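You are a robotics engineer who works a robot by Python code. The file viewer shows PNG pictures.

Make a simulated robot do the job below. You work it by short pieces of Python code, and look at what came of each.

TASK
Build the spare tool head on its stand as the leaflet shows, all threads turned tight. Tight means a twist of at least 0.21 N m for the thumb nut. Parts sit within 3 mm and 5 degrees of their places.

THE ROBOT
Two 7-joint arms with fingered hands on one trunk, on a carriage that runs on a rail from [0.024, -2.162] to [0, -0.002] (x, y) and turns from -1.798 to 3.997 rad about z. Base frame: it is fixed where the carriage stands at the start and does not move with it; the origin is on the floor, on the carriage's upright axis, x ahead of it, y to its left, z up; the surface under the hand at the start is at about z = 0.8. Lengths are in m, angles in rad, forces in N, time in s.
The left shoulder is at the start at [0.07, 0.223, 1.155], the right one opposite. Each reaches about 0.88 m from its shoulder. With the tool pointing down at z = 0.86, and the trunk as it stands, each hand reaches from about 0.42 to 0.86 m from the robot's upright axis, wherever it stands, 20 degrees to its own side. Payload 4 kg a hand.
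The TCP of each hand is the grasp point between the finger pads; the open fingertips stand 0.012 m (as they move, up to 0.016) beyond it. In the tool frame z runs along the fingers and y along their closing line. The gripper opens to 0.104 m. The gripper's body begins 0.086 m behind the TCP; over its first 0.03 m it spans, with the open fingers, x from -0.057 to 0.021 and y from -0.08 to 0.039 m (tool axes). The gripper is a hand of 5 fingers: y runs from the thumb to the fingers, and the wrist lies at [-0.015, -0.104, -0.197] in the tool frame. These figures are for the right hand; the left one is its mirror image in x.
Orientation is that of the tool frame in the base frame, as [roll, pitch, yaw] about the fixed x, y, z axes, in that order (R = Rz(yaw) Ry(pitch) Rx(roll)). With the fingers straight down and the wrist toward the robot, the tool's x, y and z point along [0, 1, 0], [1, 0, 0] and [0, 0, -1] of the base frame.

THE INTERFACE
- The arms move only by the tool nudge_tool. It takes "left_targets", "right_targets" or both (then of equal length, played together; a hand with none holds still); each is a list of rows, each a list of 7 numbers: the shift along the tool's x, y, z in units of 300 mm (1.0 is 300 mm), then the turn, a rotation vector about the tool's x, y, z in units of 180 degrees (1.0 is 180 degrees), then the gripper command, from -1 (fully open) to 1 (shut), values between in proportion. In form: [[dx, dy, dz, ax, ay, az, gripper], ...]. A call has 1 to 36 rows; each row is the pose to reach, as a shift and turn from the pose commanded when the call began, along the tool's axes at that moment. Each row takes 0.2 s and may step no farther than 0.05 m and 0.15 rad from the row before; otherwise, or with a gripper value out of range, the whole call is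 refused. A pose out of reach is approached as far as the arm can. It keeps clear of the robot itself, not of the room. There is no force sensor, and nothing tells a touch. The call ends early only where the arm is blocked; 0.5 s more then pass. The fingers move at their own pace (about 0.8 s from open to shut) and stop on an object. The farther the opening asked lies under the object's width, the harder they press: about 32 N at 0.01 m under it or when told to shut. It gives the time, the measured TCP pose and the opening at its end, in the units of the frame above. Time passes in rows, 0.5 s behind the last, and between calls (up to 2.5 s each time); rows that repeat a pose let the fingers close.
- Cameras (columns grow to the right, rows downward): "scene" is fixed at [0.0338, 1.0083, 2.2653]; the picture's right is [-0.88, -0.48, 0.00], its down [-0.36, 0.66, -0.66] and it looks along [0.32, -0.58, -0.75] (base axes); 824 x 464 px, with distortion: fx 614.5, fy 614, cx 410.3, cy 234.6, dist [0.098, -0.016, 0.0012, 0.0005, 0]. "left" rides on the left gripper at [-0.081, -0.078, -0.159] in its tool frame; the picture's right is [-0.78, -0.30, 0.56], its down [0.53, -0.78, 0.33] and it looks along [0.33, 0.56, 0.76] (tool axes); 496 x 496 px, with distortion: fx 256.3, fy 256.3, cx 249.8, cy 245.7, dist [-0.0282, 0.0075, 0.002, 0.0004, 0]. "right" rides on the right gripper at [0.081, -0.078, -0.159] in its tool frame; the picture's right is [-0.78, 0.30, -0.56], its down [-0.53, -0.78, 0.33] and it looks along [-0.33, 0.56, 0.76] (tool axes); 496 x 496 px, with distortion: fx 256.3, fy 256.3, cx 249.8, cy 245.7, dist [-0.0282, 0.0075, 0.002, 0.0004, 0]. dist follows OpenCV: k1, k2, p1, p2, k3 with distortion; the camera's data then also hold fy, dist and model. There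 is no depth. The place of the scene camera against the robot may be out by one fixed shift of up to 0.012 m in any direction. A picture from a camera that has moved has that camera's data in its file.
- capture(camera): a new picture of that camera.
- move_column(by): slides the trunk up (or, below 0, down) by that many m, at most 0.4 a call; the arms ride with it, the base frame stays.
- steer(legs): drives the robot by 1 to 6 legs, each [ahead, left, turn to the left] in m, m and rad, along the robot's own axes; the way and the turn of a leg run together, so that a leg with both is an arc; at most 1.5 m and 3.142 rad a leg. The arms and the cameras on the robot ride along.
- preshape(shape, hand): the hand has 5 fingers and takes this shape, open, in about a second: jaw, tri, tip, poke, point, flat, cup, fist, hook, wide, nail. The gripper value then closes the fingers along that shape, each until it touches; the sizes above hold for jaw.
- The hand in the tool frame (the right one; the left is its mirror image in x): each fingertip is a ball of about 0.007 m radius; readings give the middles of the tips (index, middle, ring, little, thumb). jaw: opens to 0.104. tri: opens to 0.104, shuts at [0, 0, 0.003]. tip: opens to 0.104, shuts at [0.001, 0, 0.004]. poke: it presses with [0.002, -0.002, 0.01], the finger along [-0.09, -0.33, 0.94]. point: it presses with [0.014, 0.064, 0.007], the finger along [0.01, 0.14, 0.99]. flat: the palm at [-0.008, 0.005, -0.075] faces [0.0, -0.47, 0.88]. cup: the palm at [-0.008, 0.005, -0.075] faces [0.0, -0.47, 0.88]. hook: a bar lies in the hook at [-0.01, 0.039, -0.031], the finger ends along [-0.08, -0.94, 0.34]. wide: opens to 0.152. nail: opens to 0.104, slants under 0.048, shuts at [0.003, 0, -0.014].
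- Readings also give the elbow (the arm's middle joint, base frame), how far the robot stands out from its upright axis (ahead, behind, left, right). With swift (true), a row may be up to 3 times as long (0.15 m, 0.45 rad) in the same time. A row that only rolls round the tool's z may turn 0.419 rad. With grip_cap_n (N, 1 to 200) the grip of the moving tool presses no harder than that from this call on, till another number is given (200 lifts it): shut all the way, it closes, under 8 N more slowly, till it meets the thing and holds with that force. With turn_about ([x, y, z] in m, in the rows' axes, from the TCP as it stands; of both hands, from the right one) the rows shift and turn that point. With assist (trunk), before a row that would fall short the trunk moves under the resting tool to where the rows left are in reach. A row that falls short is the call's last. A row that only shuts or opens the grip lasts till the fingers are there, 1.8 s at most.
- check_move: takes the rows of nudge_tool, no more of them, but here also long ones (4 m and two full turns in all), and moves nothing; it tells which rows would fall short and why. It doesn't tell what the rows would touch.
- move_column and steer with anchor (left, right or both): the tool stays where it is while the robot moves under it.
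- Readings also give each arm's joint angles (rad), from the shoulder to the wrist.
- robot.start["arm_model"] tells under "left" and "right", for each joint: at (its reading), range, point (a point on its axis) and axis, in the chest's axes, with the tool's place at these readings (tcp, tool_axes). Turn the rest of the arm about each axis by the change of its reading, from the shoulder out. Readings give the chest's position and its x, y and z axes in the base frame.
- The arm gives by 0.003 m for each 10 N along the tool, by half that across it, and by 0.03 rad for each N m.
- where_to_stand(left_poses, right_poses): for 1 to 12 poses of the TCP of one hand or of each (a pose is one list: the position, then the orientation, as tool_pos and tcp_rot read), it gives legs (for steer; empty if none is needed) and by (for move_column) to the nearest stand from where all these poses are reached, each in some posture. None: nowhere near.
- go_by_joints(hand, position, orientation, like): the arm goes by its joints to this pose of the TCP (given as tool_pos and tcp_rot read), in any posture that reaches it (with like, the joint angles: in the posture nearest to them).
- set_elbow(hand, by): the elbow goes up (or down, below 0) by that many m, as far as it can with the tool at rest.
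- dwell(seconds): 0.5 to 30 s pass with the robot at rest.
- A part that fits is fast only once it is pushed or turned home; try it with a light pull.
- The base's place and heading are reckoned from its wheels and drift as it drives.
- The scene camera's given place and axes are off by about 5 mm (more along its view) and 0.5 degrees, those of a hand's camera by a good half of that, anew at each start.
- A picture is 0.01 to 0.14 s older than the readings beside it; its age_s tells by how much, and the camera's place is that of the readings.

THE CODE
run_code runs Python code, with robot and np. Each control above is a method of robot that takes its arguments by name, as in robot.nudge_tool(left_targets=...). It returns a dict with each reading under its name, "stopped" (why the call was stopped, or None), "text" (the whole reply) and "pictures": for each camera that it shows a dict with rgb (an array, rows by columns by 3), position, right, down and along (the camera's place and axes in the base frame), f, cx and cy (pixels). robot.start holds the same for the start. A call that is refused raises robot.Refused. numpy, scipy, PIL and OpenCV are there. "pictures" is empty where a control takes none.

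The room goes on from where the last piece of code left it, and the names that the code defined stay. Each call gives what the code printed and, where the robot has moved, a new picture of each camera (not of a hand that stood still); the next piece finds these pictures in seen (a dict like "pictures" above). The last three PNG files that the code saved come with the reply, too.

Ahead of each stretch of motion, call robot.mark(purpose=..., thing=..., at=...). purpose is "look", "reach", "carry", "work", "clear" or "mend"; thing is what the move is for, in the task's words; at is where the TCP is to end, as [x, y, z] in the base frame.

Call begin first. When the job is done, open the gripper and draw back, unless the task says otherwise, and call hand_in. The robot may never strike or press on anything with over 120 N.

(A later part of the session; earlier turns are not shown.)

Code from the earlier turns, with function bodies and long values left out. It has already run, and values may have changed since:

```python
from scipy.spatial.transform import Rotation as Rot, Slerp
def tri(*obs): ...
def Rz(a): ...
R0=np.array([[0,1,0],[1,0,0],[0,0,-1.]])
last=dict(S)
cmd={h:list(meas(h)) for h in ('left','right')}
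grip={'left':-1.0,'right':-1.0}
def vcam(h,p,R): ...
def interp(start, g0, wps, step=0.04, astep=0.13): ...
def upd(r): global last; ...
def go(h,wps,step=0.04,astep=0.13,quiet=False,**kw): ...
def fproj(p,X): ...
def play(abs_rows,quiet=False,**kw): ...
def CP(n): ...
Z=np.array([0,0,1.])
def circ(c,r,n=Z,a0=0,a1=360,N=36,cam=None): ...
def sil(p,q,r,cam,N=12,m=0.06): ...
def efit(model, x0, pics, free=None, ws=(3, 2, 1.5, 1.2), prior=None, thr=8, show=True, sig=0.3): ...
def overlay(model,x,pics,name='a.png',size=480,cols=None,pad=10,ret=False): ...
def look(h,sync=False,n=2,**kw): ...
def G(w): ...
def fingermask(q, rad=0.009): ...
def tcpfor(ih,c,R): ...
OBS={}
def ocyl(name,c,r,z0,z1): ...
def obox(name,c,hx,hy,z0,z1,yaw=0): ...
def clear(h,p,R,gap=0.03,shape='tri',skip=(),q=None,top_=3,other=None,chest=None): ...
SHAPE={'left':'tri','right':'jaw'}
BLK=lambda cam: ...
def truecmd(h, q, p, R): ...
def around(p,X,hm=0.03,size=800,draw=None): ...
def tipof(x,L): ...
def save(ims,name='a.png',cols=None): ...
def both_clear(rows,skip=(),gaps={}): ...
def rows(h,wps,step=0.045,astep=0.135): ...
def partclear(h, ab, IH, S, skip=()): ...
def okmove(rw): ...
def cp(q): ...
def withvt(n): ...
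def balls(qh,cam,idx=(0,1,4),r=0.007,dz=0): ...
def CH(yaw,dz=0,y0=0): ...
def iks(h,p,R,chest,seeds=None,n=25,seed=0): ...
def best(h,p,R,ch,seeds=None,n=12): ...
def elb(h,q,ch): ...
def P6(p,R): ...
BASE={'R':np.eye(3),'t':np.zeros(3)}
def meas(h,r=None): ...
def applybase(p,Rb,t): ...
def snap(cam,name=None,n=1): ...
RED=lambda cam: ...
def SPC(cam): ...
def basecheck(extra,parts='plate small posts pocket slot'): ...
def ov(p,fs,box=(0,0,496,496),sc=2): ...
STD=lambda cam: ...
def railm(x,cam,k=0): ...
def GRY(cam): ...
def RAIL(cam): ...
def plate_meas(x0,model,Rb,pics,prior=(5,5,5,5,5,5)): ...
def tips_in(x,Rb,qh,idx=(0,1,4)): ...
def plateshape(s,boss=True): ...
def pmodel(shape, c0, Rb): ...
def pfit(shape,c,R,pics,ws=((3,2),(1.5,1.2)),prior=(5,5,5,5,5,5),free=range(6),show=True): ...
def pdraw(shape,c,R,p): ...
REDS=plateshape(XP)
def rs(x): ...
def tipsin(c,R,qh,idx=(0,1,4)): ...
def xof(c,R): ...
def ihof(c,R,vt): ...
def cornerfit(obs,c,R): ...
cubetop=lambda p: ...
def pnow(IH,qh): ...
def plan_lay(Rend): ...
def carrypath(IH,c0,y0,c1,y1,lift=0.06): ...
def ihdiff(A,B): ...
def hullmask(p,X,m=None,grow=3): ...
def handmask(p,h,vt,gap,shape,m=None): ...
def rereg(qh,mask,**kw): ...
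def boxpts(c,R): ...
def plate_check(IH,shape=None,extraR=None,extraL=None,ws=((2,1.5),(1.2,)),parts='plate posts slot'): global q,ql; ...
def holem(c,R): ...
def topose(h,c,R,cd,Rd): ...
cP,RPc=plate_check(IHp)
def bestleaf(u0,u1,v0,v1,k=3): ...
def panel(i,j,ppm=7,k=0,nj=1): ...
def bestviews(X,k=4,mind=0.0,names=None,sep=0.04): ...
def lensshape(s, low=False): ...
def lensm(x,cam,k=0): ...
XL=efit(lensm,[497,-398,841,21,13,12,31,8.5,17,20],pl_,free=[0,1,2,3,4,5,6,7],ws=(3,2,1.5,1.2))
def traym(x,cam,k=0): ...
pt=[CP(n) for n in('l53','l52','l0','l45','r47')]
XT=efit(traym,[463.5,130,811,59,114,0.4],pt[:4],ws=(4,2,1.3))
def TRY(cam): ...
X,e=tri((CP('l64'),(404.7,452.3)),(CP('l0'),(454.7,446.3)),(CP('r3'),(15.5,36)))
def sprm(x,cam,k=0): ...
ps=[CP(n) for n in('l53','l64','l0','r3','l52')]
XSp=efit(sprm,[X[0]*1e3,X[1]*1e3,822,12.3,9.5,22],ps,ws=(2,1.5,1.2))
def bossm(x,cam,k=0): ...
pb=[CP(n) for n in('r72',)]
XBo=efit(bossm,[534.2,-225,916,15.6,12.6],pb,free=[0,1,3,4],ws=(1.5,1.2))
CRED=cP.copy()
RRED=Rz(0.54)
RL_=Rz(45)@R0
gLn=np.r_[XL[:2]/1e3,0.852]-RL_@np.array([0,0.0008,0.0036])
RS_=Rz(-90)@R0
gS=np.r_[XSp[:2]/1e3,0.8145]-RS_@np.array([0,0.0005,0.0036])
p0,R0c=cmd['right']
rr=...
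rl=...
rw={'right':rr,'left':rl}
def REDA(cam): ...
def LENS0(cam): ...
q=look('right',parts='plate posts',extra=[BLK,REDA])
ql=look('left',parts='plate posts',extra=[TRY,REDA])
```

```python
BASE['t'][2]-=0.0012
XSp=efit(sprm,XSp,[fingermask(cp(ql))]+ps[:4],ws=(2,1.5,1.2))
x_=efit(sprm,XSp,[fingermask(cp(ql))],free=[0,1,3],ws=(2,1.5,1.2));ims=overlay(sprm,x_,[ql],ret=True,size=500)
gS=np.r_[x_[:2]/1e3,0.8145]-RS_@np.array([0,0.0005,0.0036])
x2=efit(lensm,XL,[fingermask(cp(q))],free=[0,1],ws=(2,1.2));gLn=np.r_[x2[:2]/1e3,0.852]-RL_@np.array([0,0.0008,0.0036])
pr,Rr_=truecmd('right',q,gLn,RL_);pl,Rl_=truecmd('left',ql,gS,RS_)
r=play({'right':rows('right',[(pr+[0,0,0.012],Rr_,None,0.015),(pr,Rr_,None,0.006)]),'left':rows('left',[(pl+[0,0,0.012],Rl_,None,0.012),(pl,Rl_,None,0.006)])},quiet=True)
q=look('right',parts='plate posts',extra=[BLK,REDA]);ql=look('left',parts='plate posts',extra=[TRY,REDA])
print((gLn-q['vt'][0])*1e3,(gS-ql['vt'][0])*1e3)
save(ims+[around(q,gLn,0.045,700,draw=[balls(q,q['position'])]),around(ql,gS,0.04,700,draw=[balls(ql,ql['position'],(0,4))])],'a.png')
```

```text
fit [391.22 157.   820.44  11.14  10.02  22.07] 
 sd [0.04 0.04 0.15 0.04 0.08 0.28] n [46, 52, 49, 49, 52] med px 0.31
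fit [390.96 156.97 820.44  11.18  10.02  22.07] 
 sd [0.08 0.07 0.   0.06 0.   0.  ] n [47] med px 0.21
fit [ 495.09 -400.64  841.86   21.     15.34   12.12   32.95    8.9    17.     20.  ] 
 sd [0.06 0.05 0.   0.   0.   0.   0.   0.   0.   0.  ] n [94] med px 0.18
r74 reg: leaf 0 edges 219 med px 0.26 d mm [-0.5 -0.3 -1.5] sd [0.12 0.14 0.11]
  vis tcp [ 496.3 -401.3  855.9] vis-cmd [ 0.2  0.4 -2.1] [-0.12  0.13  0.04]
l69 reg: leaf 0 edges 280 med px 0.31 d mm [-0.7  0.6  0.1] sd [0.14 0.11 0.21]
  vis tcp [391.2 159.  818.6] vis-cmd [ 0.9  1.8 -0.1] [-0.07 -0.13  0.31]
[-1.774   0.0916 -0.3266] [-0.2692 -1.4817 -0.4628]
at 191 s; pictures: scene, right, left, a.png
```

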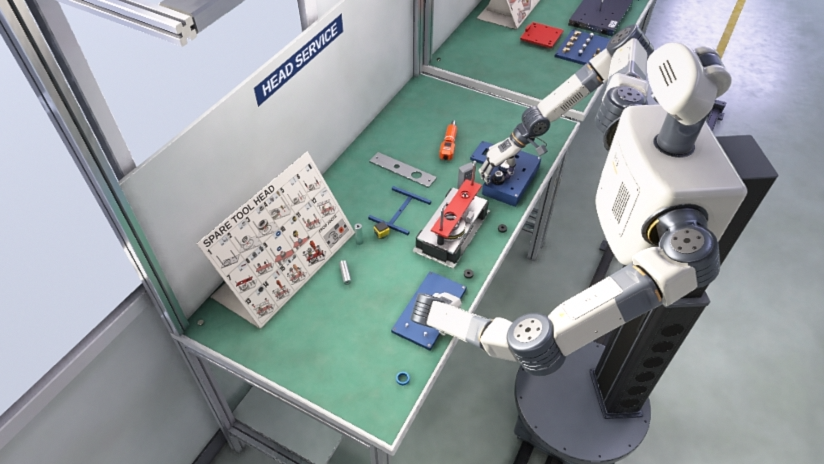

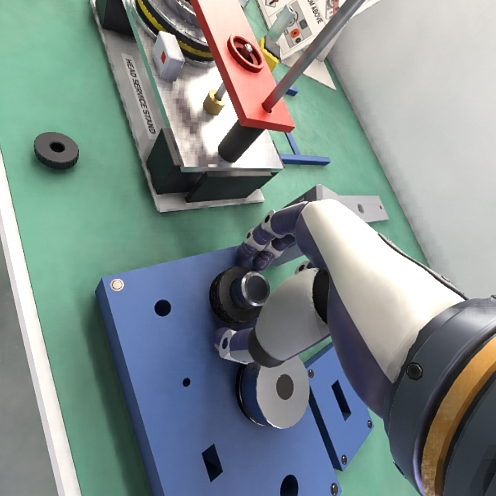

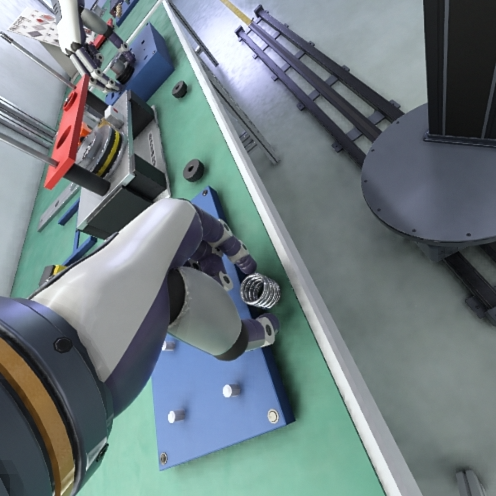

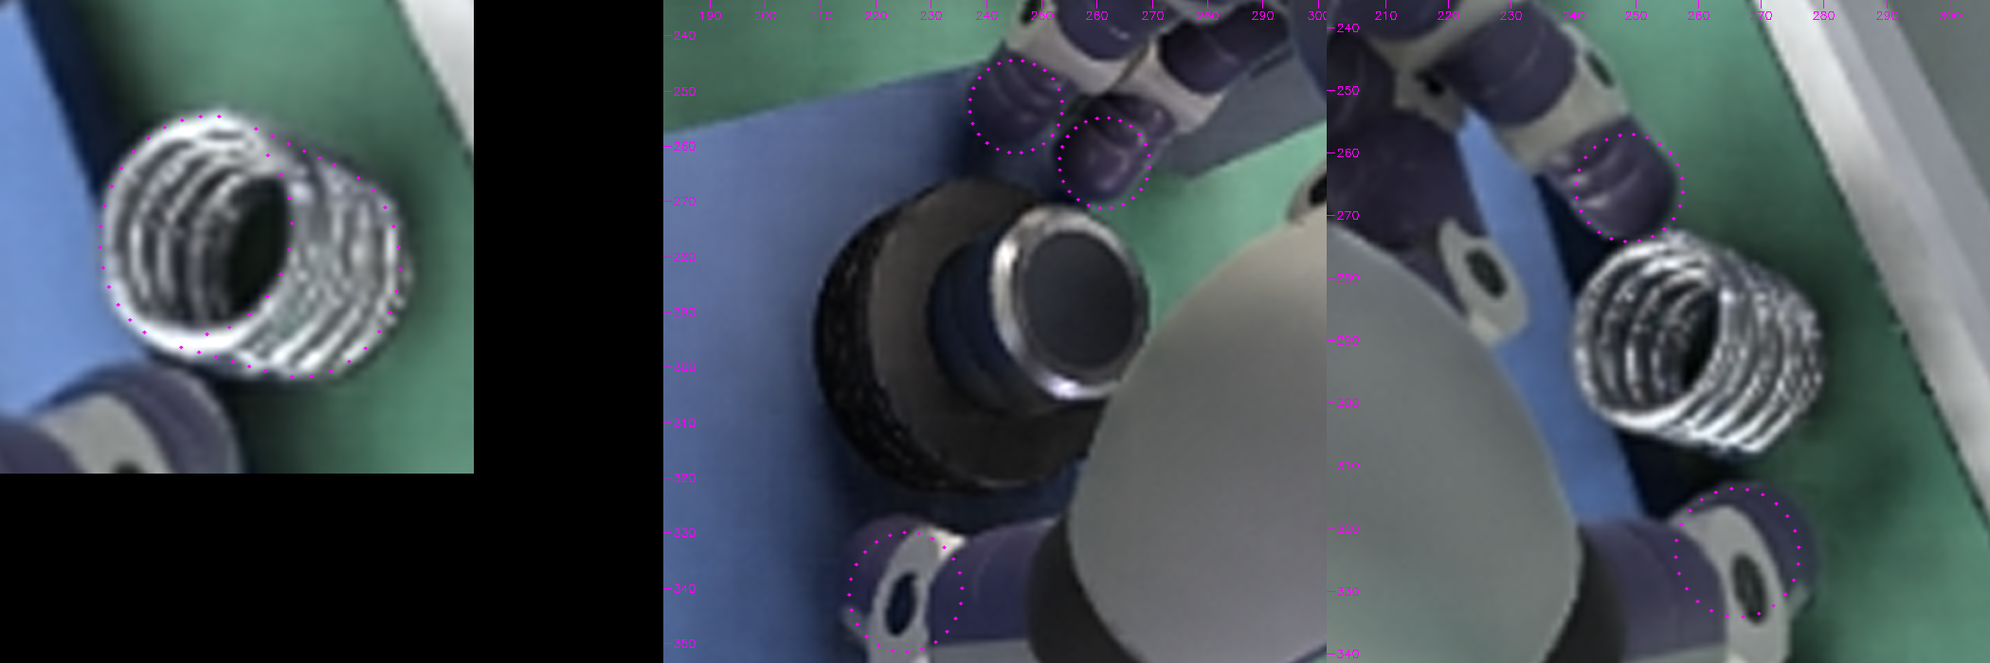

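```python
pr,Rr_=truecmd('right',q,gLn,RL_);pl,Rl_=truecmd('left',ql,gS,RS_)
pr=cmd['right'][0]+(pr-cmd['right'][0])*0.8;pl=cmd['left'][0]+(pl-cmd['left'][0])*0.7
r=play({'right':[(pr,Rr_,G(0.048)),(pr,Rr_,1.0),(pr,Rr_,1.0)],'left':[(pl,Rl_,G(0.029)),(pl,Rl_,1.0),(pl,Rl_,1.0)]},grip_cap_n=10)
q=look('right',parts='plate posts',extra=[BLK,REDA]);ql=look('left',parts='plate posts',extra=[TRY,REDA])
print(q['tips'][[0,1,4]],ql['tips'][[0,4]])
LENS=lensshape(XL[3:]);cL,RLn=pfit(LENS,XL[:3]/1e3,np.eye(3),[fingermask(cp(q))],ws=((2,1.2),),prior=(2,2,0.3,1,1,1),free=range(5))
def sprshape(cam):
    c=np.zeros(3);b=np.array([0,0,-0.0215]);r=0.0115
    return [circ(c,r,Z,a0=95,a1=265,N=16,cam=cam),circ(c,0.0097,Z,a0=-70,a1=70,N=10,cam=cam),circ(b,r,Z,a0=-80,a1=80,N=14,cam=cam)]+sil(c,b,r,cam,6,0.1)
cS,RSp=pfit(sprshape,np.r_[x_[:2],820.4]/1e3,np.eye(3),[fingermask(cp(ql))],ws=((2,1.2),),prior=(2,2,0.3,2,2,1),free=range(5))
save([around(q,gLn,0.045,700,draw=[pdraw(LENS,cL,RLn,q)]),around(ql,gS,0.04,700,draw=[pdraw(sprshape,cS,RSp,ql)])],'a.png')
```

```text
right pos [ 0.4941 -0.4023  0.8562] err mm [-0.5 -0.7 -1.6] rot err deg [-0.39 -0.09  0.01] gap 0.0357 t 192.8
left pos [0.391  0.1565 0.8173] err mm [ 0.8  0.4 -1. ] rot err deg [ 0.02 -0.07  0.24] gap 0.0242 t 192.8
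r75 reg: leaf 0 edges 217 med px 0.25 d mm [-0.1 -1.1 -0.7] sd [0.11 0.14 0.11]
  vis tcp [ 494.5 -402.1  855.9] vis-cmd [-0.2 -0.5 -1.9] [-0.41  0.01 -0.15]
l70 reg: leaf 0 edges 277 med px 0.3 d mm [0.4 0.5 0.6] sd [0.14 0.11 0.21]
  vis tcp [390.6 158.3 818.2] vis-cmd [ 0.5  2.2 -0.1] [ 0.13 -0.02  0.19]
[[ 0.009   0.0236  0.0038]
 [-0.0085  0.0238  0.0038]
 [-0.0005 -0.0278  0.0032]] [[-0.0007  0.0182  0.003 ]
 [-0.0004 -0.0159  0.0019]]
fit [ 494.66 -401.01  841.87    0.33   -0.26    0.  ] 
 sd [0.23 0.15 0.28 0.42 0.45 0.  ] n [49] med px 0.17
fit [390.61 155.87 820.42   3.49  -2.43   0.  ] 
 sd [0.17 0.2  0.28 0.78 0.47 0.  ] n [29] med px 0.21
at 193 s; pictures: scene, right, left, a.png
```

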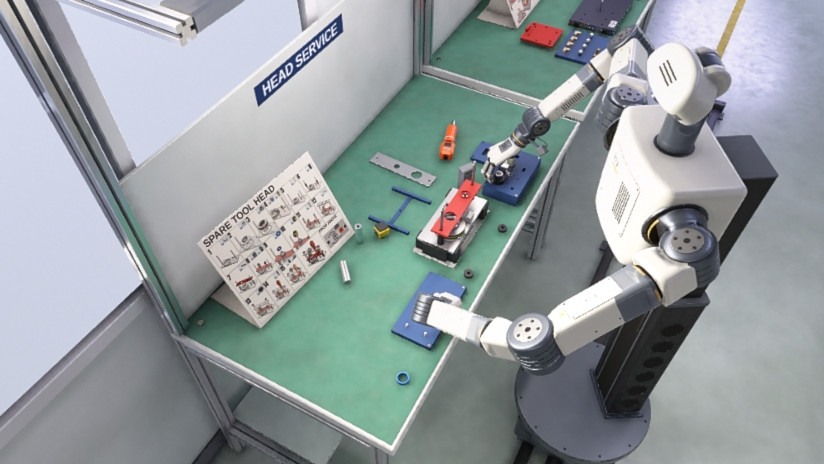

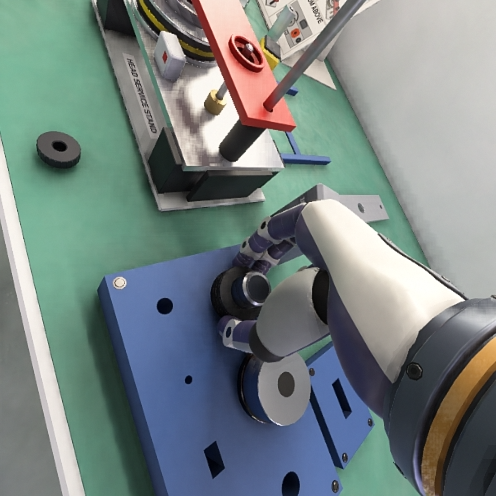

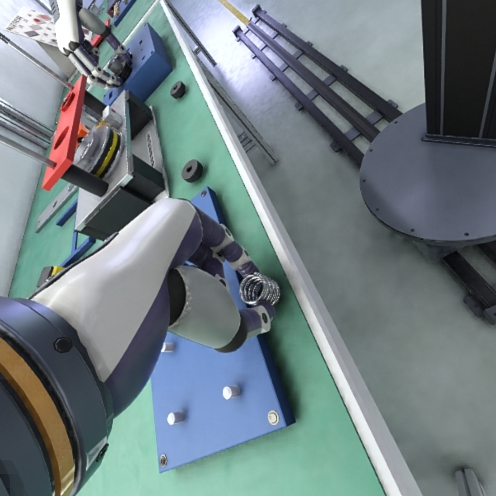

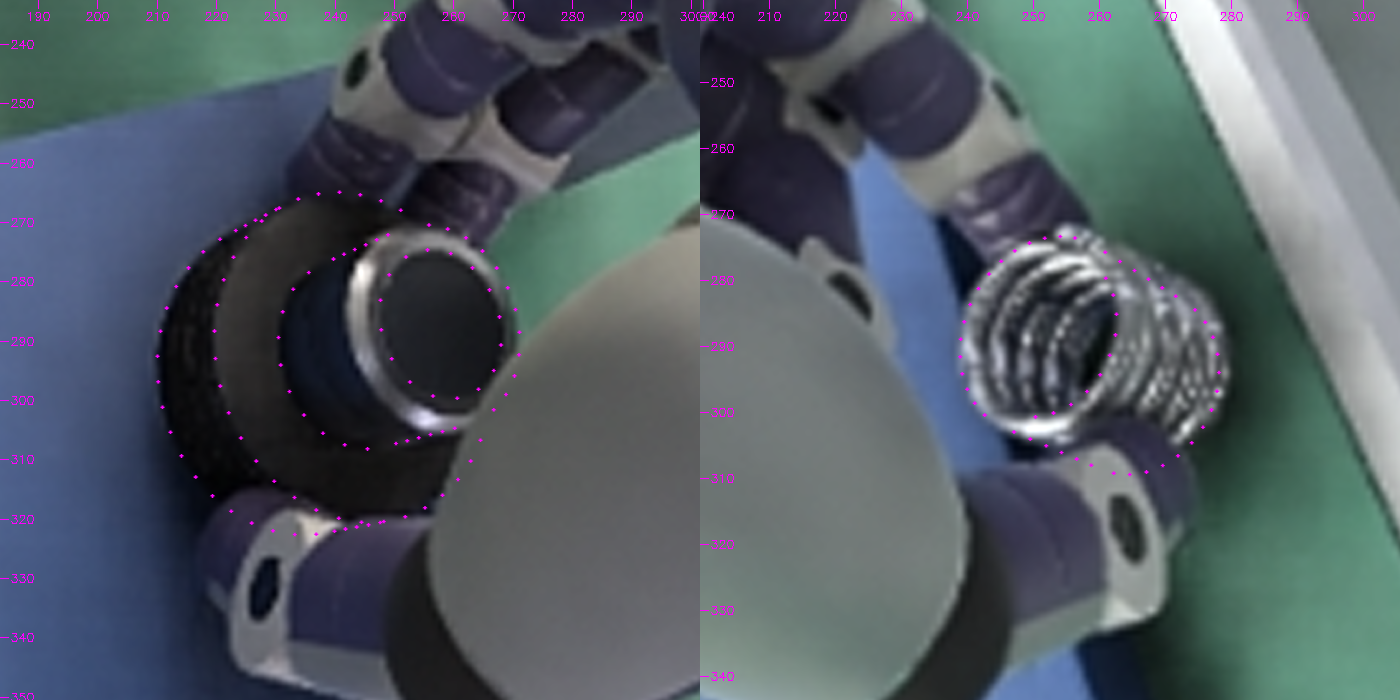

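```python
IHl=ihof(cS,Rz(0),ql['vt']);IHr=ihof(cL,np.eye(3),q['vt'])
BOS=np.array([0.5343,-0.2250,0.9125])
tl,Rtl=truecmd('left',ql,*tcpfor(IHl,BOS+[0,0,0.0215+0.016],Rz(72)))
p0,R0c=cmd['right'];pl0,Rl0=cmd['left']
rr=rows('right',[(p0+[0,0,0.012],R0c,None,0.004),(p0+[0,0,0.042],R0c,None,0.008),([0.493,-0.40,0.945],R0c,None,0.02)])
rl=rows('left',[(pl0+[-0.002,0,0.03],Rl0,None,0.01),([0.40,0.12,0.90],Rz(-80)@R0,None),([0.425,-0.02,0.955],Rz(-55)@R0,None),([0.45,-0.15,0.968],Rz(-30)@R0,None),([0.505,-0.21,0.966],Rz(-20)@R0,None),(tl,Rtl,None,0.02)],0.035)
rw={'right':rr,'left':rl}
both_clear(rw,skip=('lens','lenstop','spring'),gaps={'right':0.04,'left':0.022})
partclear('left',rl,IHl,np.array([[0,0,-0.011,0.016]]),('spring','table'))
v=vcam('right',*rr[-1][:2]);print(fproj(v,np.array([BOS,BOS+[0,0,0.04]])))
if okmove(rw):
    robot.mark(purpose='carry',thing='spring',at=[float(v) for v in tl-[0,0,0.016]])
    r=play(rw);del OBS['spring'],OBS['lens'],OBS['lenstop']
    q=look('right',parts='plate posts',extra=[BLK,REDA]);ql=look('left',parts='plate posts',extra=[REDA,RAIL,GRY])
    c1,R1=pnow(IHl,ql)
    save([around(q,c1,0.045,660,draw=[pdraw(sprshape,c1,R1,q)]),around(ql,c1,0.04,660,draw=[pdraw(sprshape,c1,R1,ql)]),around(q,q['vt'][0]-[0,0,0.01],0.05,660,draw=[pdraw(LENS,*pnow(IHr,q),q)])],'a.png')
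```

```text
rows {'right': 10, 'left': 20} [(4.5, 'right', 'block', 'thumb', 0), (5.1, 'left', 'tray', 'thumb', 0), (8.3, 'left', 'table', 'index', 0), (16.8, 'right', 'changer', 'thumb', 0), (17.3, 'left', 'boss', 'index', 19), (18.6, 'left', 'bit', 'index', 19), (21.8, 'left', 'red', 'index', 19)] {'right': np.float64(0.0002), 'left': np.float64(0.0627)} {'right': [1.5, 2.1, -2.1, 2.2, 1.4, -0.4, -0.2], 'left': [1.0, -0.4, -1.5, 1.1, 0.6, -1.1, 0.8]}
left part clearance [(-1.8, 'tray', 0), (4.1, 'bit', 19), (6.1, 'boss', 19), (10.6, 'red', 19), (23.8, 'pin4', 0)]
[[203.5269 130.4821]
 [221.4278 102.0727]]
left hand would fall short: row 18, 19, 20 (row 18: the arm would meet the robot's body; short by 0.005 m and 0.017 rad; no clear posture reaches the last pose from here; it does with the tool turned by [-0.157, -0.489, 0.0] rad about the base axes; with assist the robot looks for a place from which the rows are in reach)
at 193 s; pictures: scene
```

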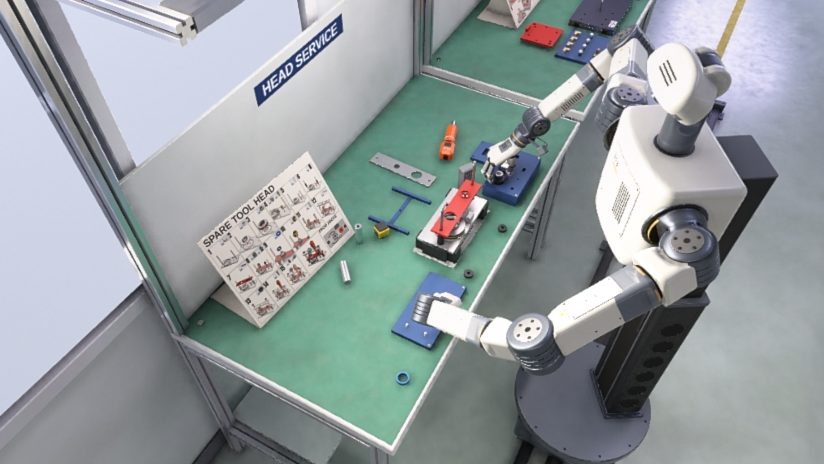

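```python
TASKS=[('spring place','left',[0.534,-0.225,0.93],Rz(-18)@R0),('lens place','right',[0.533,-0.124,0.925],Rz(30)@R0),('lens obs','right',[0.493,-0.4,0.945],Rz(45)@R0),
('ring pick','left',[0.425,0.341,0.812],R0),('ring place','left',[0.533,-0.124,0.94],Rz(-10)@R0),
('cube pick L-27','left',[0.728,-0.0455,0.827],Rz(-27)@R0),('cube place L90','left',[0.533,-0.124,0.965],Rz(90)@R0),('cube pick L-117','left',[0.728,-0.0455,0.827],Rz(-117)@R0),('cube pick R-27','right',[0.728,-0.0455,0.827],Rz(-27)@R0),('cube place R90','right',[0.533,-0.124,0.965],Rz(90)@R0),
('silver pick','left',[0.7726,0.013,0.86],Rz(-10)@R0),('silver lying','left',[0.745,0.117,0.812],Rz(-40)@R0),('silver topL','left',[0.532,-0.062,1.085],R0),('silver topR by L','left',[0.534,-0.275,1.085],Rz(-20)@R0),
('grey pick','right',[0.717,-0.327,0.81],R0),('grey place','right',[0.534,-0.262,1.03],Rz(90)@R0),('driver','right',[0.73,-0.54,0.82],R0),('battery','right',[0.59,-0.36,0.875],Rz(-20)@R0),('nut1','left',[0.4224,-0.0326,0.812],Rz(-20)@R0),('nut2','right',[0.4069,-0.246,0.812],Rz(20)@R0)]
SEED={'left':[np.array(a) for a in([1.6,0.4,-1.9,1.9,0.8,-1,2],[1.2,0.4,-1.8,1.2,2.1,-1,-1.6],[1,0.8,-1,1.2,1,-1,0.5],[1.4,1,-1.9,1.9,0.8,-0.5,1.5])],'right':[np.array(a) for a in([0.7,1.3,-0.85,1.95,1.3,-0.8,0.8],[1.3,0.9,-2,1.3,0.85,-0.5,1.2],[1,0.8,-1,1.2,1.4,-1,-0.7],[1.5,2,-2.2,2.1,1.3,-0.3,-0.1])]}
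stands=[(0,0.07,-0.15),(-12,0.07,-0.15),(8,0.05,-0.15),(0,0.0,-0.15)]
print(stands)
for nm,h,p,R in TASKS:
    o=[]
    for st in stands:
        s=iks(h,np.array(p),R,CH(*st),SEED[h],0);o.append(s[0][0] if s else None)
    print(nm,o)
```

```text
[(0, 0.07, -0.15), (-12, 0.07, -0.15), (8, 0.05, -0.15), (0, 0.0, -0.15)]
spring place [0.64, 0.59, 0.45, 0.64]
lens place [0.69, 0.53, 0.55, 0.65]
lens obs [0.49, 0.66, 0.39, 0.46]
ring pick [0.69, 0.64, 0.71, 0.57]
ring place [0.58, 0.4, 0.69, 0.54]
cube pick L-27 [0.72, 1.07, 0.48, 0.77]
cube place L90 [0.04, None, 0.04, 0.03]
cube pick L-117 [None, None, None, None]
cube pick R-27 [None, None, 0.08, None]
cube place R90 [0.76, 0.5, 0.74, 0.82]
silver pick [0.7, 1.07, 0.41, 0.75]
silver lying [0.39, 0.83, None, 0.66]
silver topL [0.48, 0.3, 0.61, 0.54]
silver topR by L [0.51, 0.68, 0.34, 0.51]
grey pick [0.82, 0.47, 0.99, 0.87]
grey place [0.79, 0.72, 0.74, 0.77]
driver [0.8, 0.18, 1.03, 0.96]
battery [0.73, 0.75, 0.58, 0.65]
nut1 [0.34, 0.21, 0.39, 0.2]
nut2 [0.31, 0.45, 0.18, 0.18]
at 193 s; pictures: none, as the robot has not moved
```

```python
HOL=CRED+RRED@np.array([0,0.0442,0]);print(HOL)
tr,Rtr=truecmd('right',q,*tcpfor(IHr,HOL+[0,0,0.034],Rz(-10)))
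rr=rows('right',[(p0+[0,0,0.012],R0c,None,0.004),(p0+[0,0,0.042],R0c,None,0.008),([0.48,-0.38,0.94],R0c,None,0.025),([0.455,-0.31,0.97],Rz(42)@R0,None),([0.455,-0.22,0.975],Rz(39)@R0,None),([0.50,-0.15,0.972],Rz(36)@R0,None),(tr,Rtr,None,0.02)],0.035)
rl=rows('left',[(pl0+[-0.002,0,0.03],Rl0,None,0.01),([0.41,0.13,0.89],Rz(-80)@R0,None),([0.47,0.045,0.925],Rz(-45)@R0,None)],0.03)
rw={'right':rr,'left':rl}
both_clear(rw,skip=('lens','lenstop','spring'),gaps={'right':0.04,'left':0.022})
partclear('right',rr[9:],IHr,np.array([[0,0,-0.012,0.02],[0,0,0.008,0.022]]),('lens','lenstop','table'))
v=vcam('left',*rl[-1][:2]);print(fproj(v,np.array([HOL,HOL+[0,0,0.04]])))
if okmove(rw):
    robot.mark(purpose='carry',thing='lens',at=[float(v) for v in tr-[0,0,0.034]])
    r=play(rw);del OBS['spring'],OBS['lens'],OBS['lenstop']
    q=look('right',parts='plate posts',extra=[REDA,RAIL]);ql=look('left',parts='plate posts',extra=[REDA,RAIL,TRY])
    c1,R1=pnow(IHr,q);LENSL=lensshape(XL[3:],True)
    save([around(q,c1,0.055,660,draw=[pdraw(LENSL,c1,R1,q)]),around(ql,c1,0.055,660,draw=[pdraw(LENSL,c1,R1,ql)]),around(ql,ql['vt'][0],0.04,660,draw=[pdraw(sprshape,*pnow(IHl,ql),ql)])],'a.png')
```

```text
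[ 0.5334 -0.1246  0.9125]
rows {'right': 21, 'left': 11} [(4.5, 'right', 'block', 'thumb', 0), (5.1, 'left', 'tray', 'thumb', 0), (8.3, 'left', 'table', 'index', 0), (16.8, 'right', 'changer', 'thumb', 0), (24.7, 'right', 'ctrl', 'middle', 0), (25.0, 'right', 'postR', 'little', 13), (25.4, 'left', 'pin4', 'ring', 0)] {'right': np.float64(0.0098), 'left': 0} {'right': [1.8, 1.1, -2.4, 2.2, 0.5, -0.9, 1.6], 'left': [1.6, 0.2, -2.2, 1.5, 1.7, -0.3, -0.1]}
right part clearance [(1.2, 'block', 0), (3.9, 'red', 11), (28.4, 'ringlight', 11), (35.6, 'postL', 11), (39.4, 'spL', 11)]
[[267.8539 123.8939]
 [246.3108  94.548 ]]
right hand would fall short: row 15 (row 15: joint 4 at its end (1 is at the shoulder); short by 0.021 m and 0.017 rad; another posture of the arm reaches the last pose; with assist the robot looks for a place from which the rows are in reach)
at 193 s; pictures: scene
```

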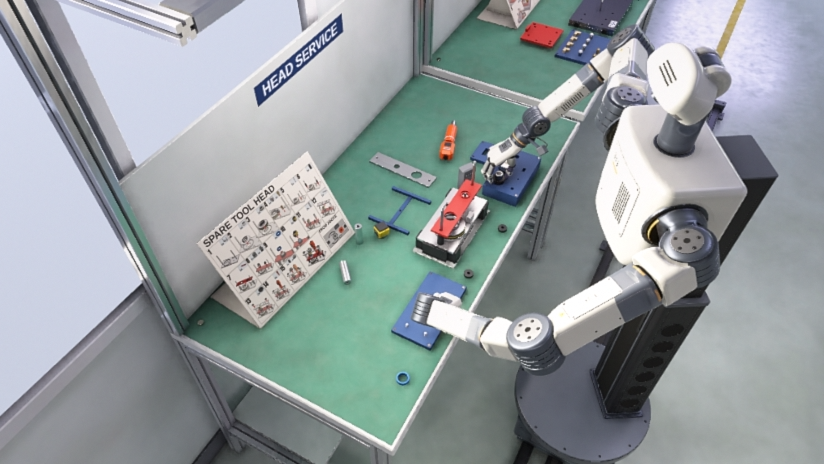

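```python
rr=rows('right',[(p0+[0,0,0.012],R0c,None,0.004),(p0+[0,0,0.042],R0c,None,0.008),([0.525,-0.39,0.945],R0c,None,0.025),([0.595,-0.335,0.98],Rz(43)@R0,None),([0.615,-0.255,0.985],Rz(40)@R0,None),([0.58,-0.17,0.978],Rz(37)@R0,None),(tr+[0.008,-0.008,0.008],Rtr,None),(tr,Rtr,None,0.02)],0.035)
rw={'right':rr,'left':rl}
both_clear(rw,skip=('lens','lenstop','spring'),gaps={'right':0.04,'left':0.022})
partclear('right',rr[9:],IHr,np.array([[0,0,-0.012,0.02],[0,0,0.008,0.022]]),('lens','lenstop','table','block'))
if okmove(rw):
    robot.mark(purpose='carry',thing='lens',at=[float(v) for v in tr-[0,0,0.034]])
    r=play(rw);del OBS['spring'],OBS['lens'],OBS['lenstop']
    q=look('right',parts='plate posts',extra=[REDA,RAIL]);ql=look('left',parts='plate posts',extra=[REDA,RAIL,TRY])
    c1,R1=pnow(IHr,q);LENSL=lensshape(XL[3:],True)
    save([around(q,c1,0.055,660,draw=[pdraw(LENSL,c1,R1,q)]),around(ql,c1,0.055,660,draw=[pdraw(LENSL,c1,R1,ql)]),around(ql,ql['vt'][0],0.04,660,draw=[pdraw(sprshape,*pnow(IHl,ql),ql)])],'a.png')
```

```text
rows {'right': 22, 'left': 11} [(4.5, 'right', 'block', 'thumb', 0), (5.1, 'left', 'tray', 'thumb', 0), (8.3, 'left', 'table', 'index', 0), (16.8, 'right', 'changer', 'thumb', 0), (24.7, 'right', 'ctrl', 'middle', 0), (25.4, 'left', 'pin4', 'ring', 0), (26.7, 'right', 'postL', 'index', 21)] {'right': np.float64(0.0002), 'left': 0} {'right': [1.5, 1.2, -2.0, 2.2, 0.5, -1.0, 1.4], 'left': [1.6, 0.2, -2.2, 1.5, 1.7, -0.3, -0.1]}
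right part clearance [(3.9, 'red', 12), (23.3, 'ctrl', 1), (28.4, 'ringlight', 12), (29.6, 'changer', 0), (35.6, 'postL', 12)]
every row is in reach
right pos [ 0.5337 -0.1253  0.9599] err mm [ 0.5 -0.2 -2.5] rot err deg [-0.12 -0.11  0.22] gap 0.0356 t 197.7
left pos [0.4721 0.0449 0.9235] err mm [ 2.1 -0.1 -1.5] rot err deg [ 0.06 -0.27  0.02] gap 0.0227 t 197.7
r76 reg: leaf 60 edges 285 med px 0.14 d mm [0.1 0.2 0.1] sd [0.07 0.09 0.13]
  vis tcp [ 534.4 -125.6  960.1] vis-cmd [ 1.2 -0.5 -2.3] [-0.16 -0.18  0.12]
l71 reg: leaf 3 edges 415 med px 0.24 d mm [-1.5  0.1  0.6] sd [0.1  0.11 0.12]
  vis tcp [471.3  46.6 924.1] vis-cmd [ 1.3  1.6 -0.9] [ 0.04 -0.15  0.1 ]
at 198 s; pictures: scene, right, left, a.png
```

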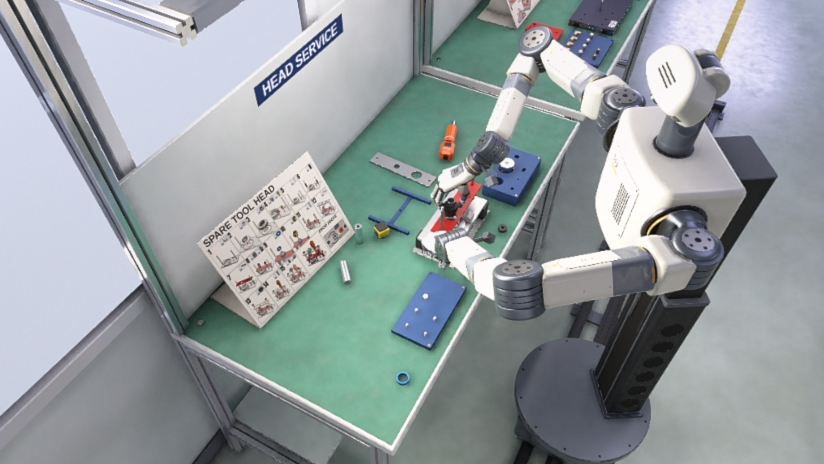

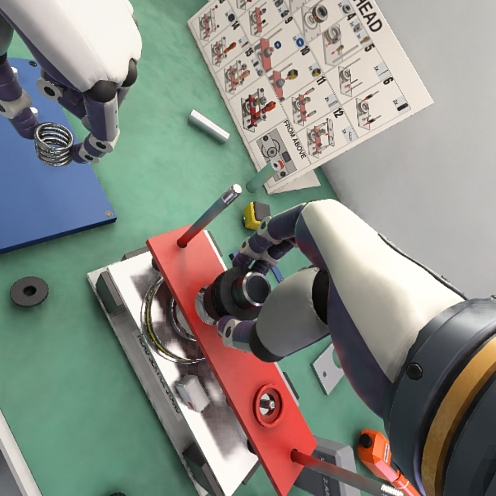

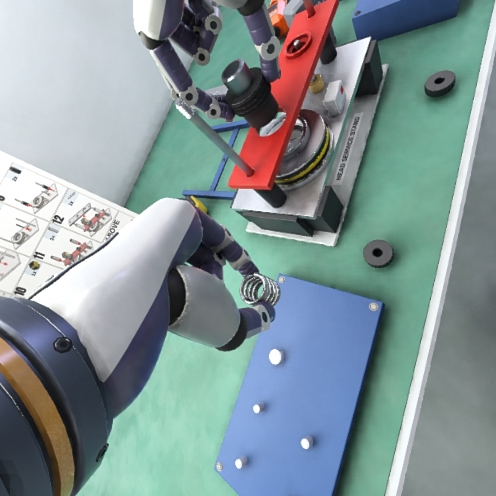

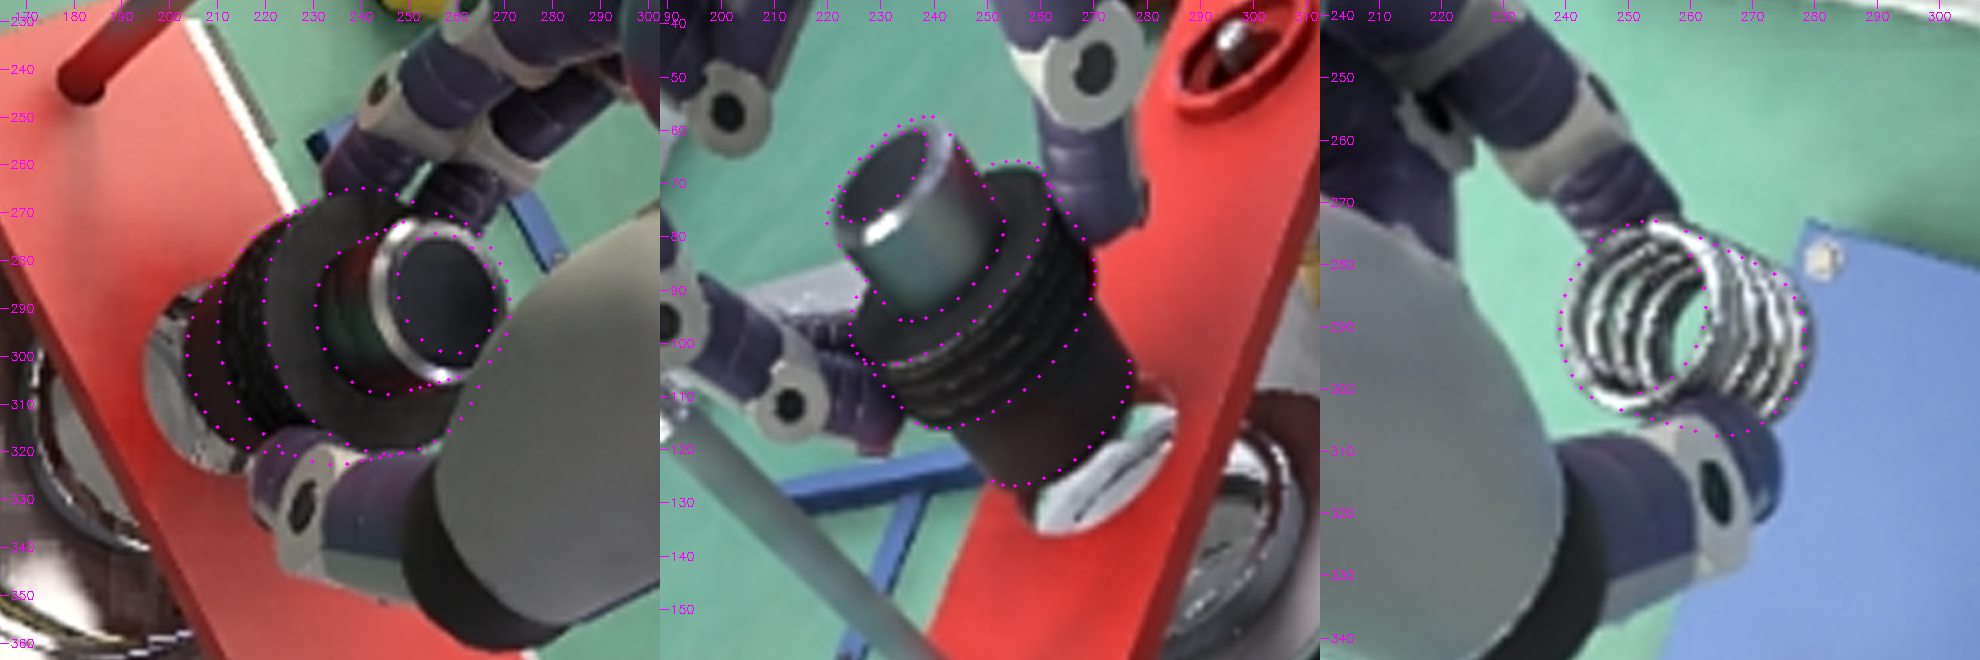

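```python
def lensfull(x,cam,k=0):
    s=np.r_[XL[3:8],x[6:8]];R=Rot.from_rotvec(np.radians(x[3:6])).as_matrix();c=x[:3]/1e3;cl=R.T@(cam-c)
    L=lensshape(s,True)(cl)+sil([0,0,-0.009],[0,0,-s[6]/1e3],s[5]/1e3,cl,5,0.1)
    return [(c+W@R.T,T@R.T) for W,T in L]
qa=fingermask(cp(q));qb=cp(ql);qb['mask']=handmask(ql,'right',q['vt'],0.052,'tri')
x=efit(lensfull,np.r_[c1*1e3,0,0,0,17,20],[qa,qb],free=[0,1,2,3,4,6,7],ws=(2,1.5,1.2));XL[8:10]=x[6:8]
cL=x[:3]/1e3;RLn=Rot.from_rotvec(np.radians(x[3:6])).as_matrix();print('bottom',tipof(x,x[7]))
hm=lambda x,cam,k=0:[circ(x[:3]/1e3,x[3]/1e3,Z,a0=-75,a1=75,N=20,cam=cam)]
xh=efit(hm,np.r_[HOL*1e3,17.75],[q,ql],free=[0,1,3],ws=(1.5,1.2))
rm=lambda p:hullmask(p,np.array([cL+[a*0.022,b*0.022,z] for a in(-1,1) for b in(-1,1) for z in(-0.022,0.034)]),handmask(p,'right',q['vt'],0.045,'tri'))
a=cp(q);a['mask']=rm(q);b=cp(ql);b['mask']=rm(ql)
c2,R2=pfit(REDS,CRED,RRED,[a,b],ws=((1.5,1.2),));print(c2+R2@[0,0.0442,0])
save(overlay(lensfull,x,[qa,qb],ret=True,size=660),'a.png')
```

```text
fit [ 535.26 -124.88  944.92    0.05   -0.3     0.     17.38   21.12] 
 sd [0.09 0.06 0.08 0.15 0.21 0.   0.1  0.19] n [69, 98] med px 0.19
bottom [ 535.3683 -124.8586  923.8014]
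fit [ 533.19 -124.88  912.5    18.02] 
 sd [0.18 0.11 0.   0.14] n [20, 20] med px 0.04
fit [ 533.77 -168.8   912.71   -0.15   -0.02   -0.21] 
 sd [0.05 0.06 0.08 0.04 0.13 0.03] n [137, 160] med px 0.17
[ 0.5335 -0.1246  0.9126]
at 198 s; pictures: a.png
```

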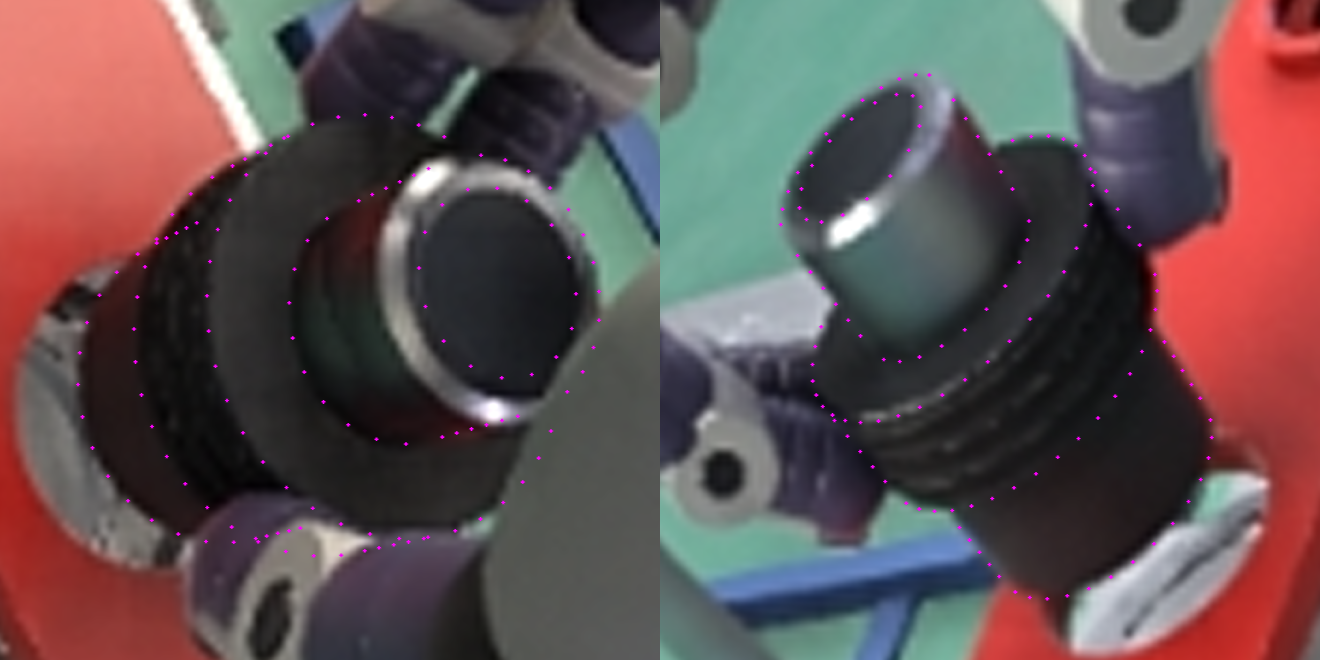

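```python
HOL=np.array([0.5334,-0.1247,0.9125]);IHr=ihof(cL,RLn,q['vt'])
def lens_check():
    global q,ql,cL,RLn,IHr
    q=look('right',parts='plate posts',extra=[REDA,RAIL]);ql=look('left',parts='plate posts',extra=[REDA,RAIL,TRY])
    c1,R1=pnow(IHr,q);qa=fingermask(cp(q));qb=cp(ql);qb['mask']=handmask(ql,'right',q['vt'],0.052,'tri')
    cL,RLn=pfit(lensshape(XL[3:],c1[2]>0.932),c1,R1,[qa,qb],ws=((1.5,1.2),),free=range(5),prior=(2,2,2,1,1,1));ihdiff(IHr,ihof(cL,RLn,q['vt']));IHr=ihof(cL,RLn,q['vt'])
    print('flange - hole',((cL-HOL)*1e3).round(2),'axis',RLn[:,2].round(3))
    save([around(p,cL,0.055,660,draw=[pdraw(lensshape(XL[3:],True),cL,RLn,p)]) for p in(q,ql)],'a.png')
def upR(R):
    n=R[:,2];ax=np.cross(n,Z);return Rot.from_rotvec(ax).as_matrix()@R
p,R=topose('right',cL,RLn,HOL+[0.0003,0,0.0211+0.002],upR(RLn))
r=go('right',[(p,R,None,0.005)],quiet=True);lens_check()
```

```text
r77 reg: leaf 59 edges 279 med px 0.17 d mm [-1.5 -0.5 -0.1] sd [0.07 0.1  0.12]
  vis tcp [ 532.5 -126.3  951.2] vis-cmd [ 0.8 -1.4 -1.8] [-0.07 -0.41  0.2 ]
l72 reg: leaf 3 edges 407 med px 0.23 d mm [-1.6 -0.1  0.5] sd [0.11 0.11 0.13]
  vis tcp [471.   46.3 924. ] vis-cmd [ 1.   1.3 -1. ] [ 0.02 -0.17  0.09]
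fit [ 533.46 -125.53  935.77    0.15   -0.14    0.  ] 
 sd [0.08 0.07 0.08 0.18 0.16 0.  ] n [61, 84] med px 0.19
in-hand change mm [-0.1  0.1  0.3] deg [-0.2   0.04  0.  ]
flange - hole [ 0.06 -0.83 23.27] axis [-0.006 -0.004  1.   ]
at 198 s; pictures: scene, right, a.png
```

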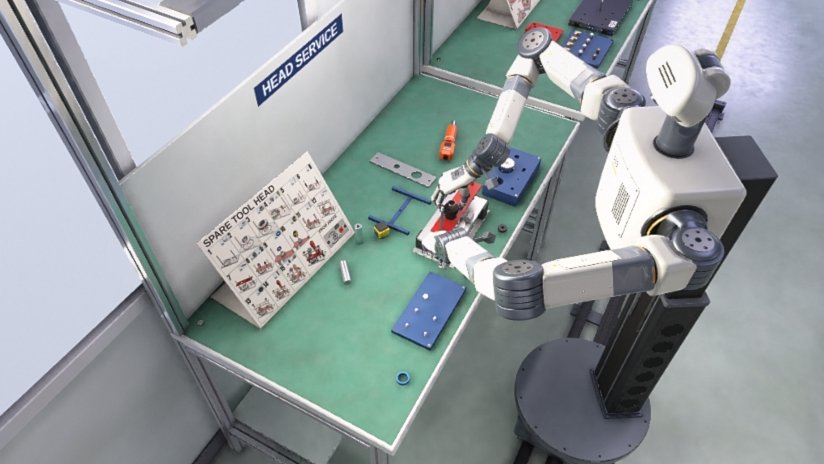

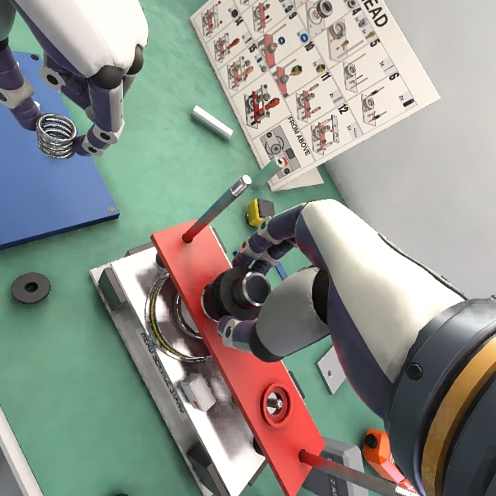

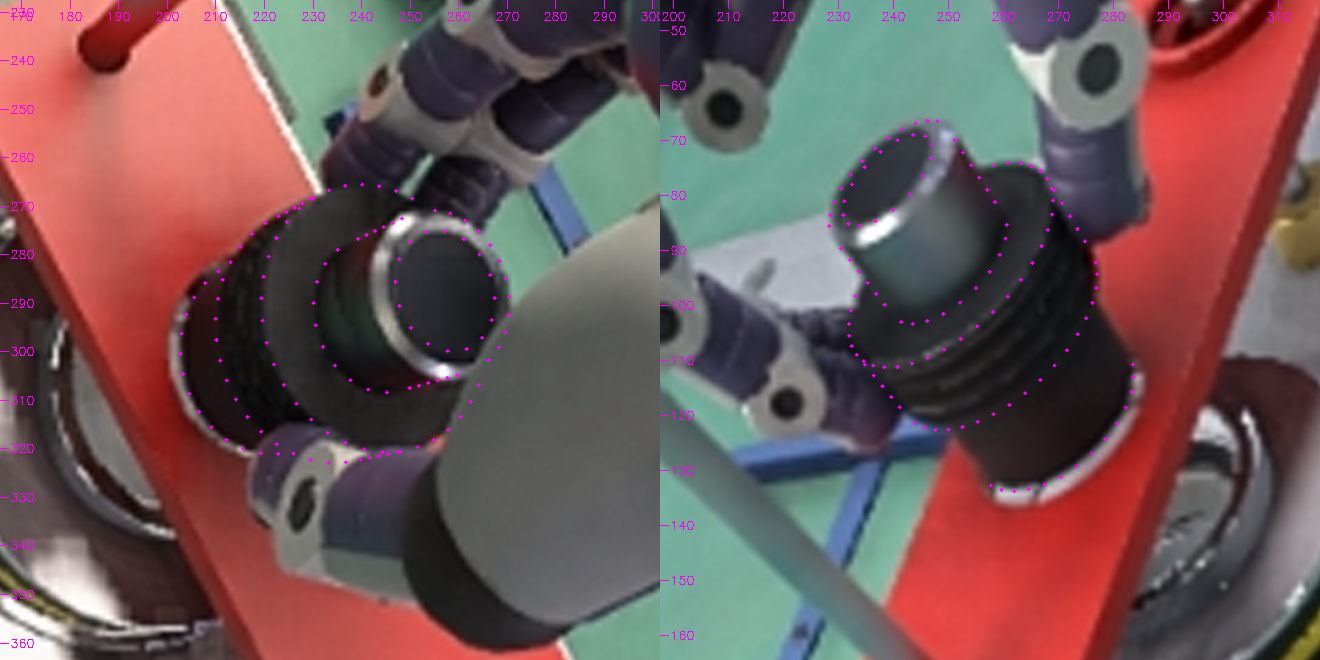

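```python
p=cmd['right'][0]+[0,0.0007,-0.001];R=cmd['right'][1]
r=go('right',[(p,R,None),(p-[0,0,0.007],R,None,0.0025)],quiet=True);lens_check()
```

```text
r78 reg: leaf 58 edges 264 med px 0.16 d mm [ 0.8  0.9 -0.5] sd [0.07 0.09 0.12]
  vis tcp [ 532.3 -125.1  943.6] vis-cmd [ 0.6 -0.8 -1.5] [-0.11 -0.41  0.21]
l73 reg: leaf 3 edges 402 med px 0.23 d mm [-1.6 -0.2  0.5] sd [0.11 0.12 0.12]
  vis tcp [471.1  46.5 924.1] vis-cmd [ 1.1  1.5 -0.9] [ 0.05 -0.16  0.09]
fit [ 533.45 -124.26  928.08    0.16   -0.41    0.  ] 
 sd [0.14 0.09 0.1  0.23 0.32 0.  ] n [47, 72] med px 0.19
in-hand change mm [-0.1  0.2  0. ] deg [-0.43 -0.11  0.  ]
flange - hole [ 0.05  0.44 15.58] axis [-0.014 -0.006  1.   ]
at 200 s; pictures: scene, right, a.png
```

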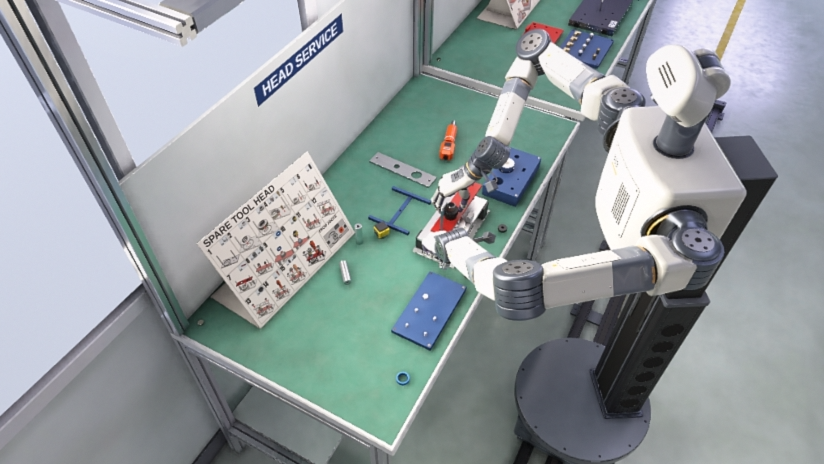

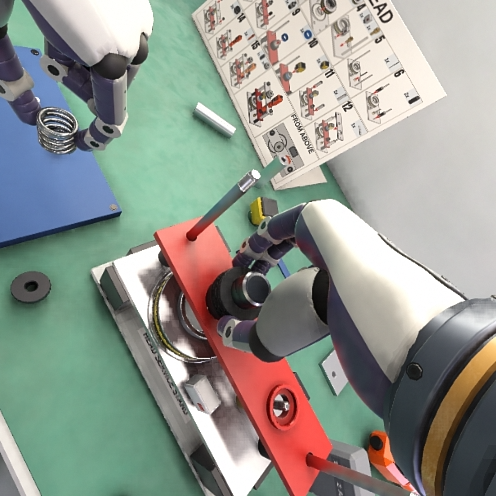

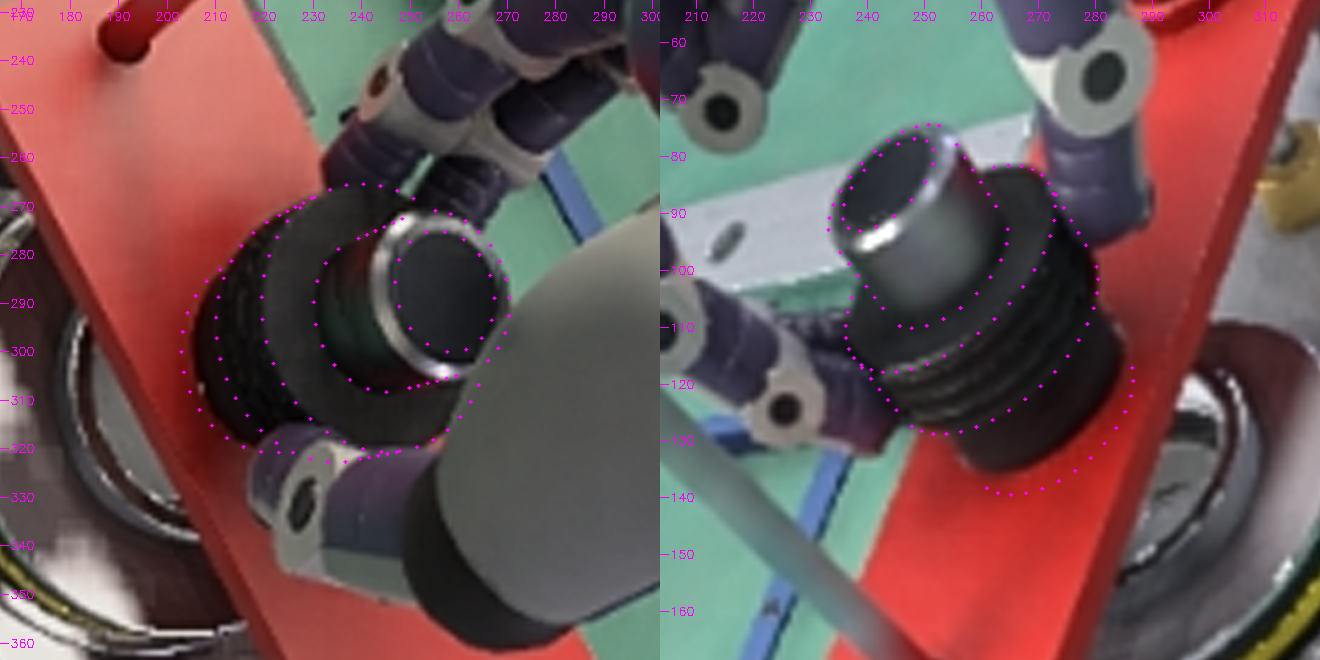

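```python
p=cmd['right'][0]+[0,-0.0003,-0.0165];R=cmd['right'][1]
r=go('right',[(p,R,None,0.003)],quiet=True);lens_check()
```

```text
r79 reg: leaf 54 edges 236 med px 0.12 d mm [ 0.6 -0.3 -0.5] sd [0.06 0.09 0.11]
  vis tcp [ 531.5 -124.4  929. ] vis-cmd [-0.2  0.1  0.4] [-0.06 -0.35  0.23]
l74 reg: leaf 3 edges 393 med px 0.2 d mm [-1.1 -0.2  1.3] sd [0.11 0.11 0.11]
  vis tcp [471.2  46.4 924.7] vis-cmd [ 1.2  1.4 -0.3] [ 0.04 -0.07  0.09]
fit [ 532.52 -123.64  913.91    0.02    0.02    0.  ] 
 sd [0.13 0.09 0.1  0.24 0.33 0.  ] n [59, 77] med px 0.14
in-hand change mm [ 0.1 -0.2 -0.4] deg [0.01 0.03 0.  ]
flange - hole [-0.88  1.06  1.41] axis [-0.012 -0.007  1.   ]
at 201 s; pictures: scene, right, a.png
```

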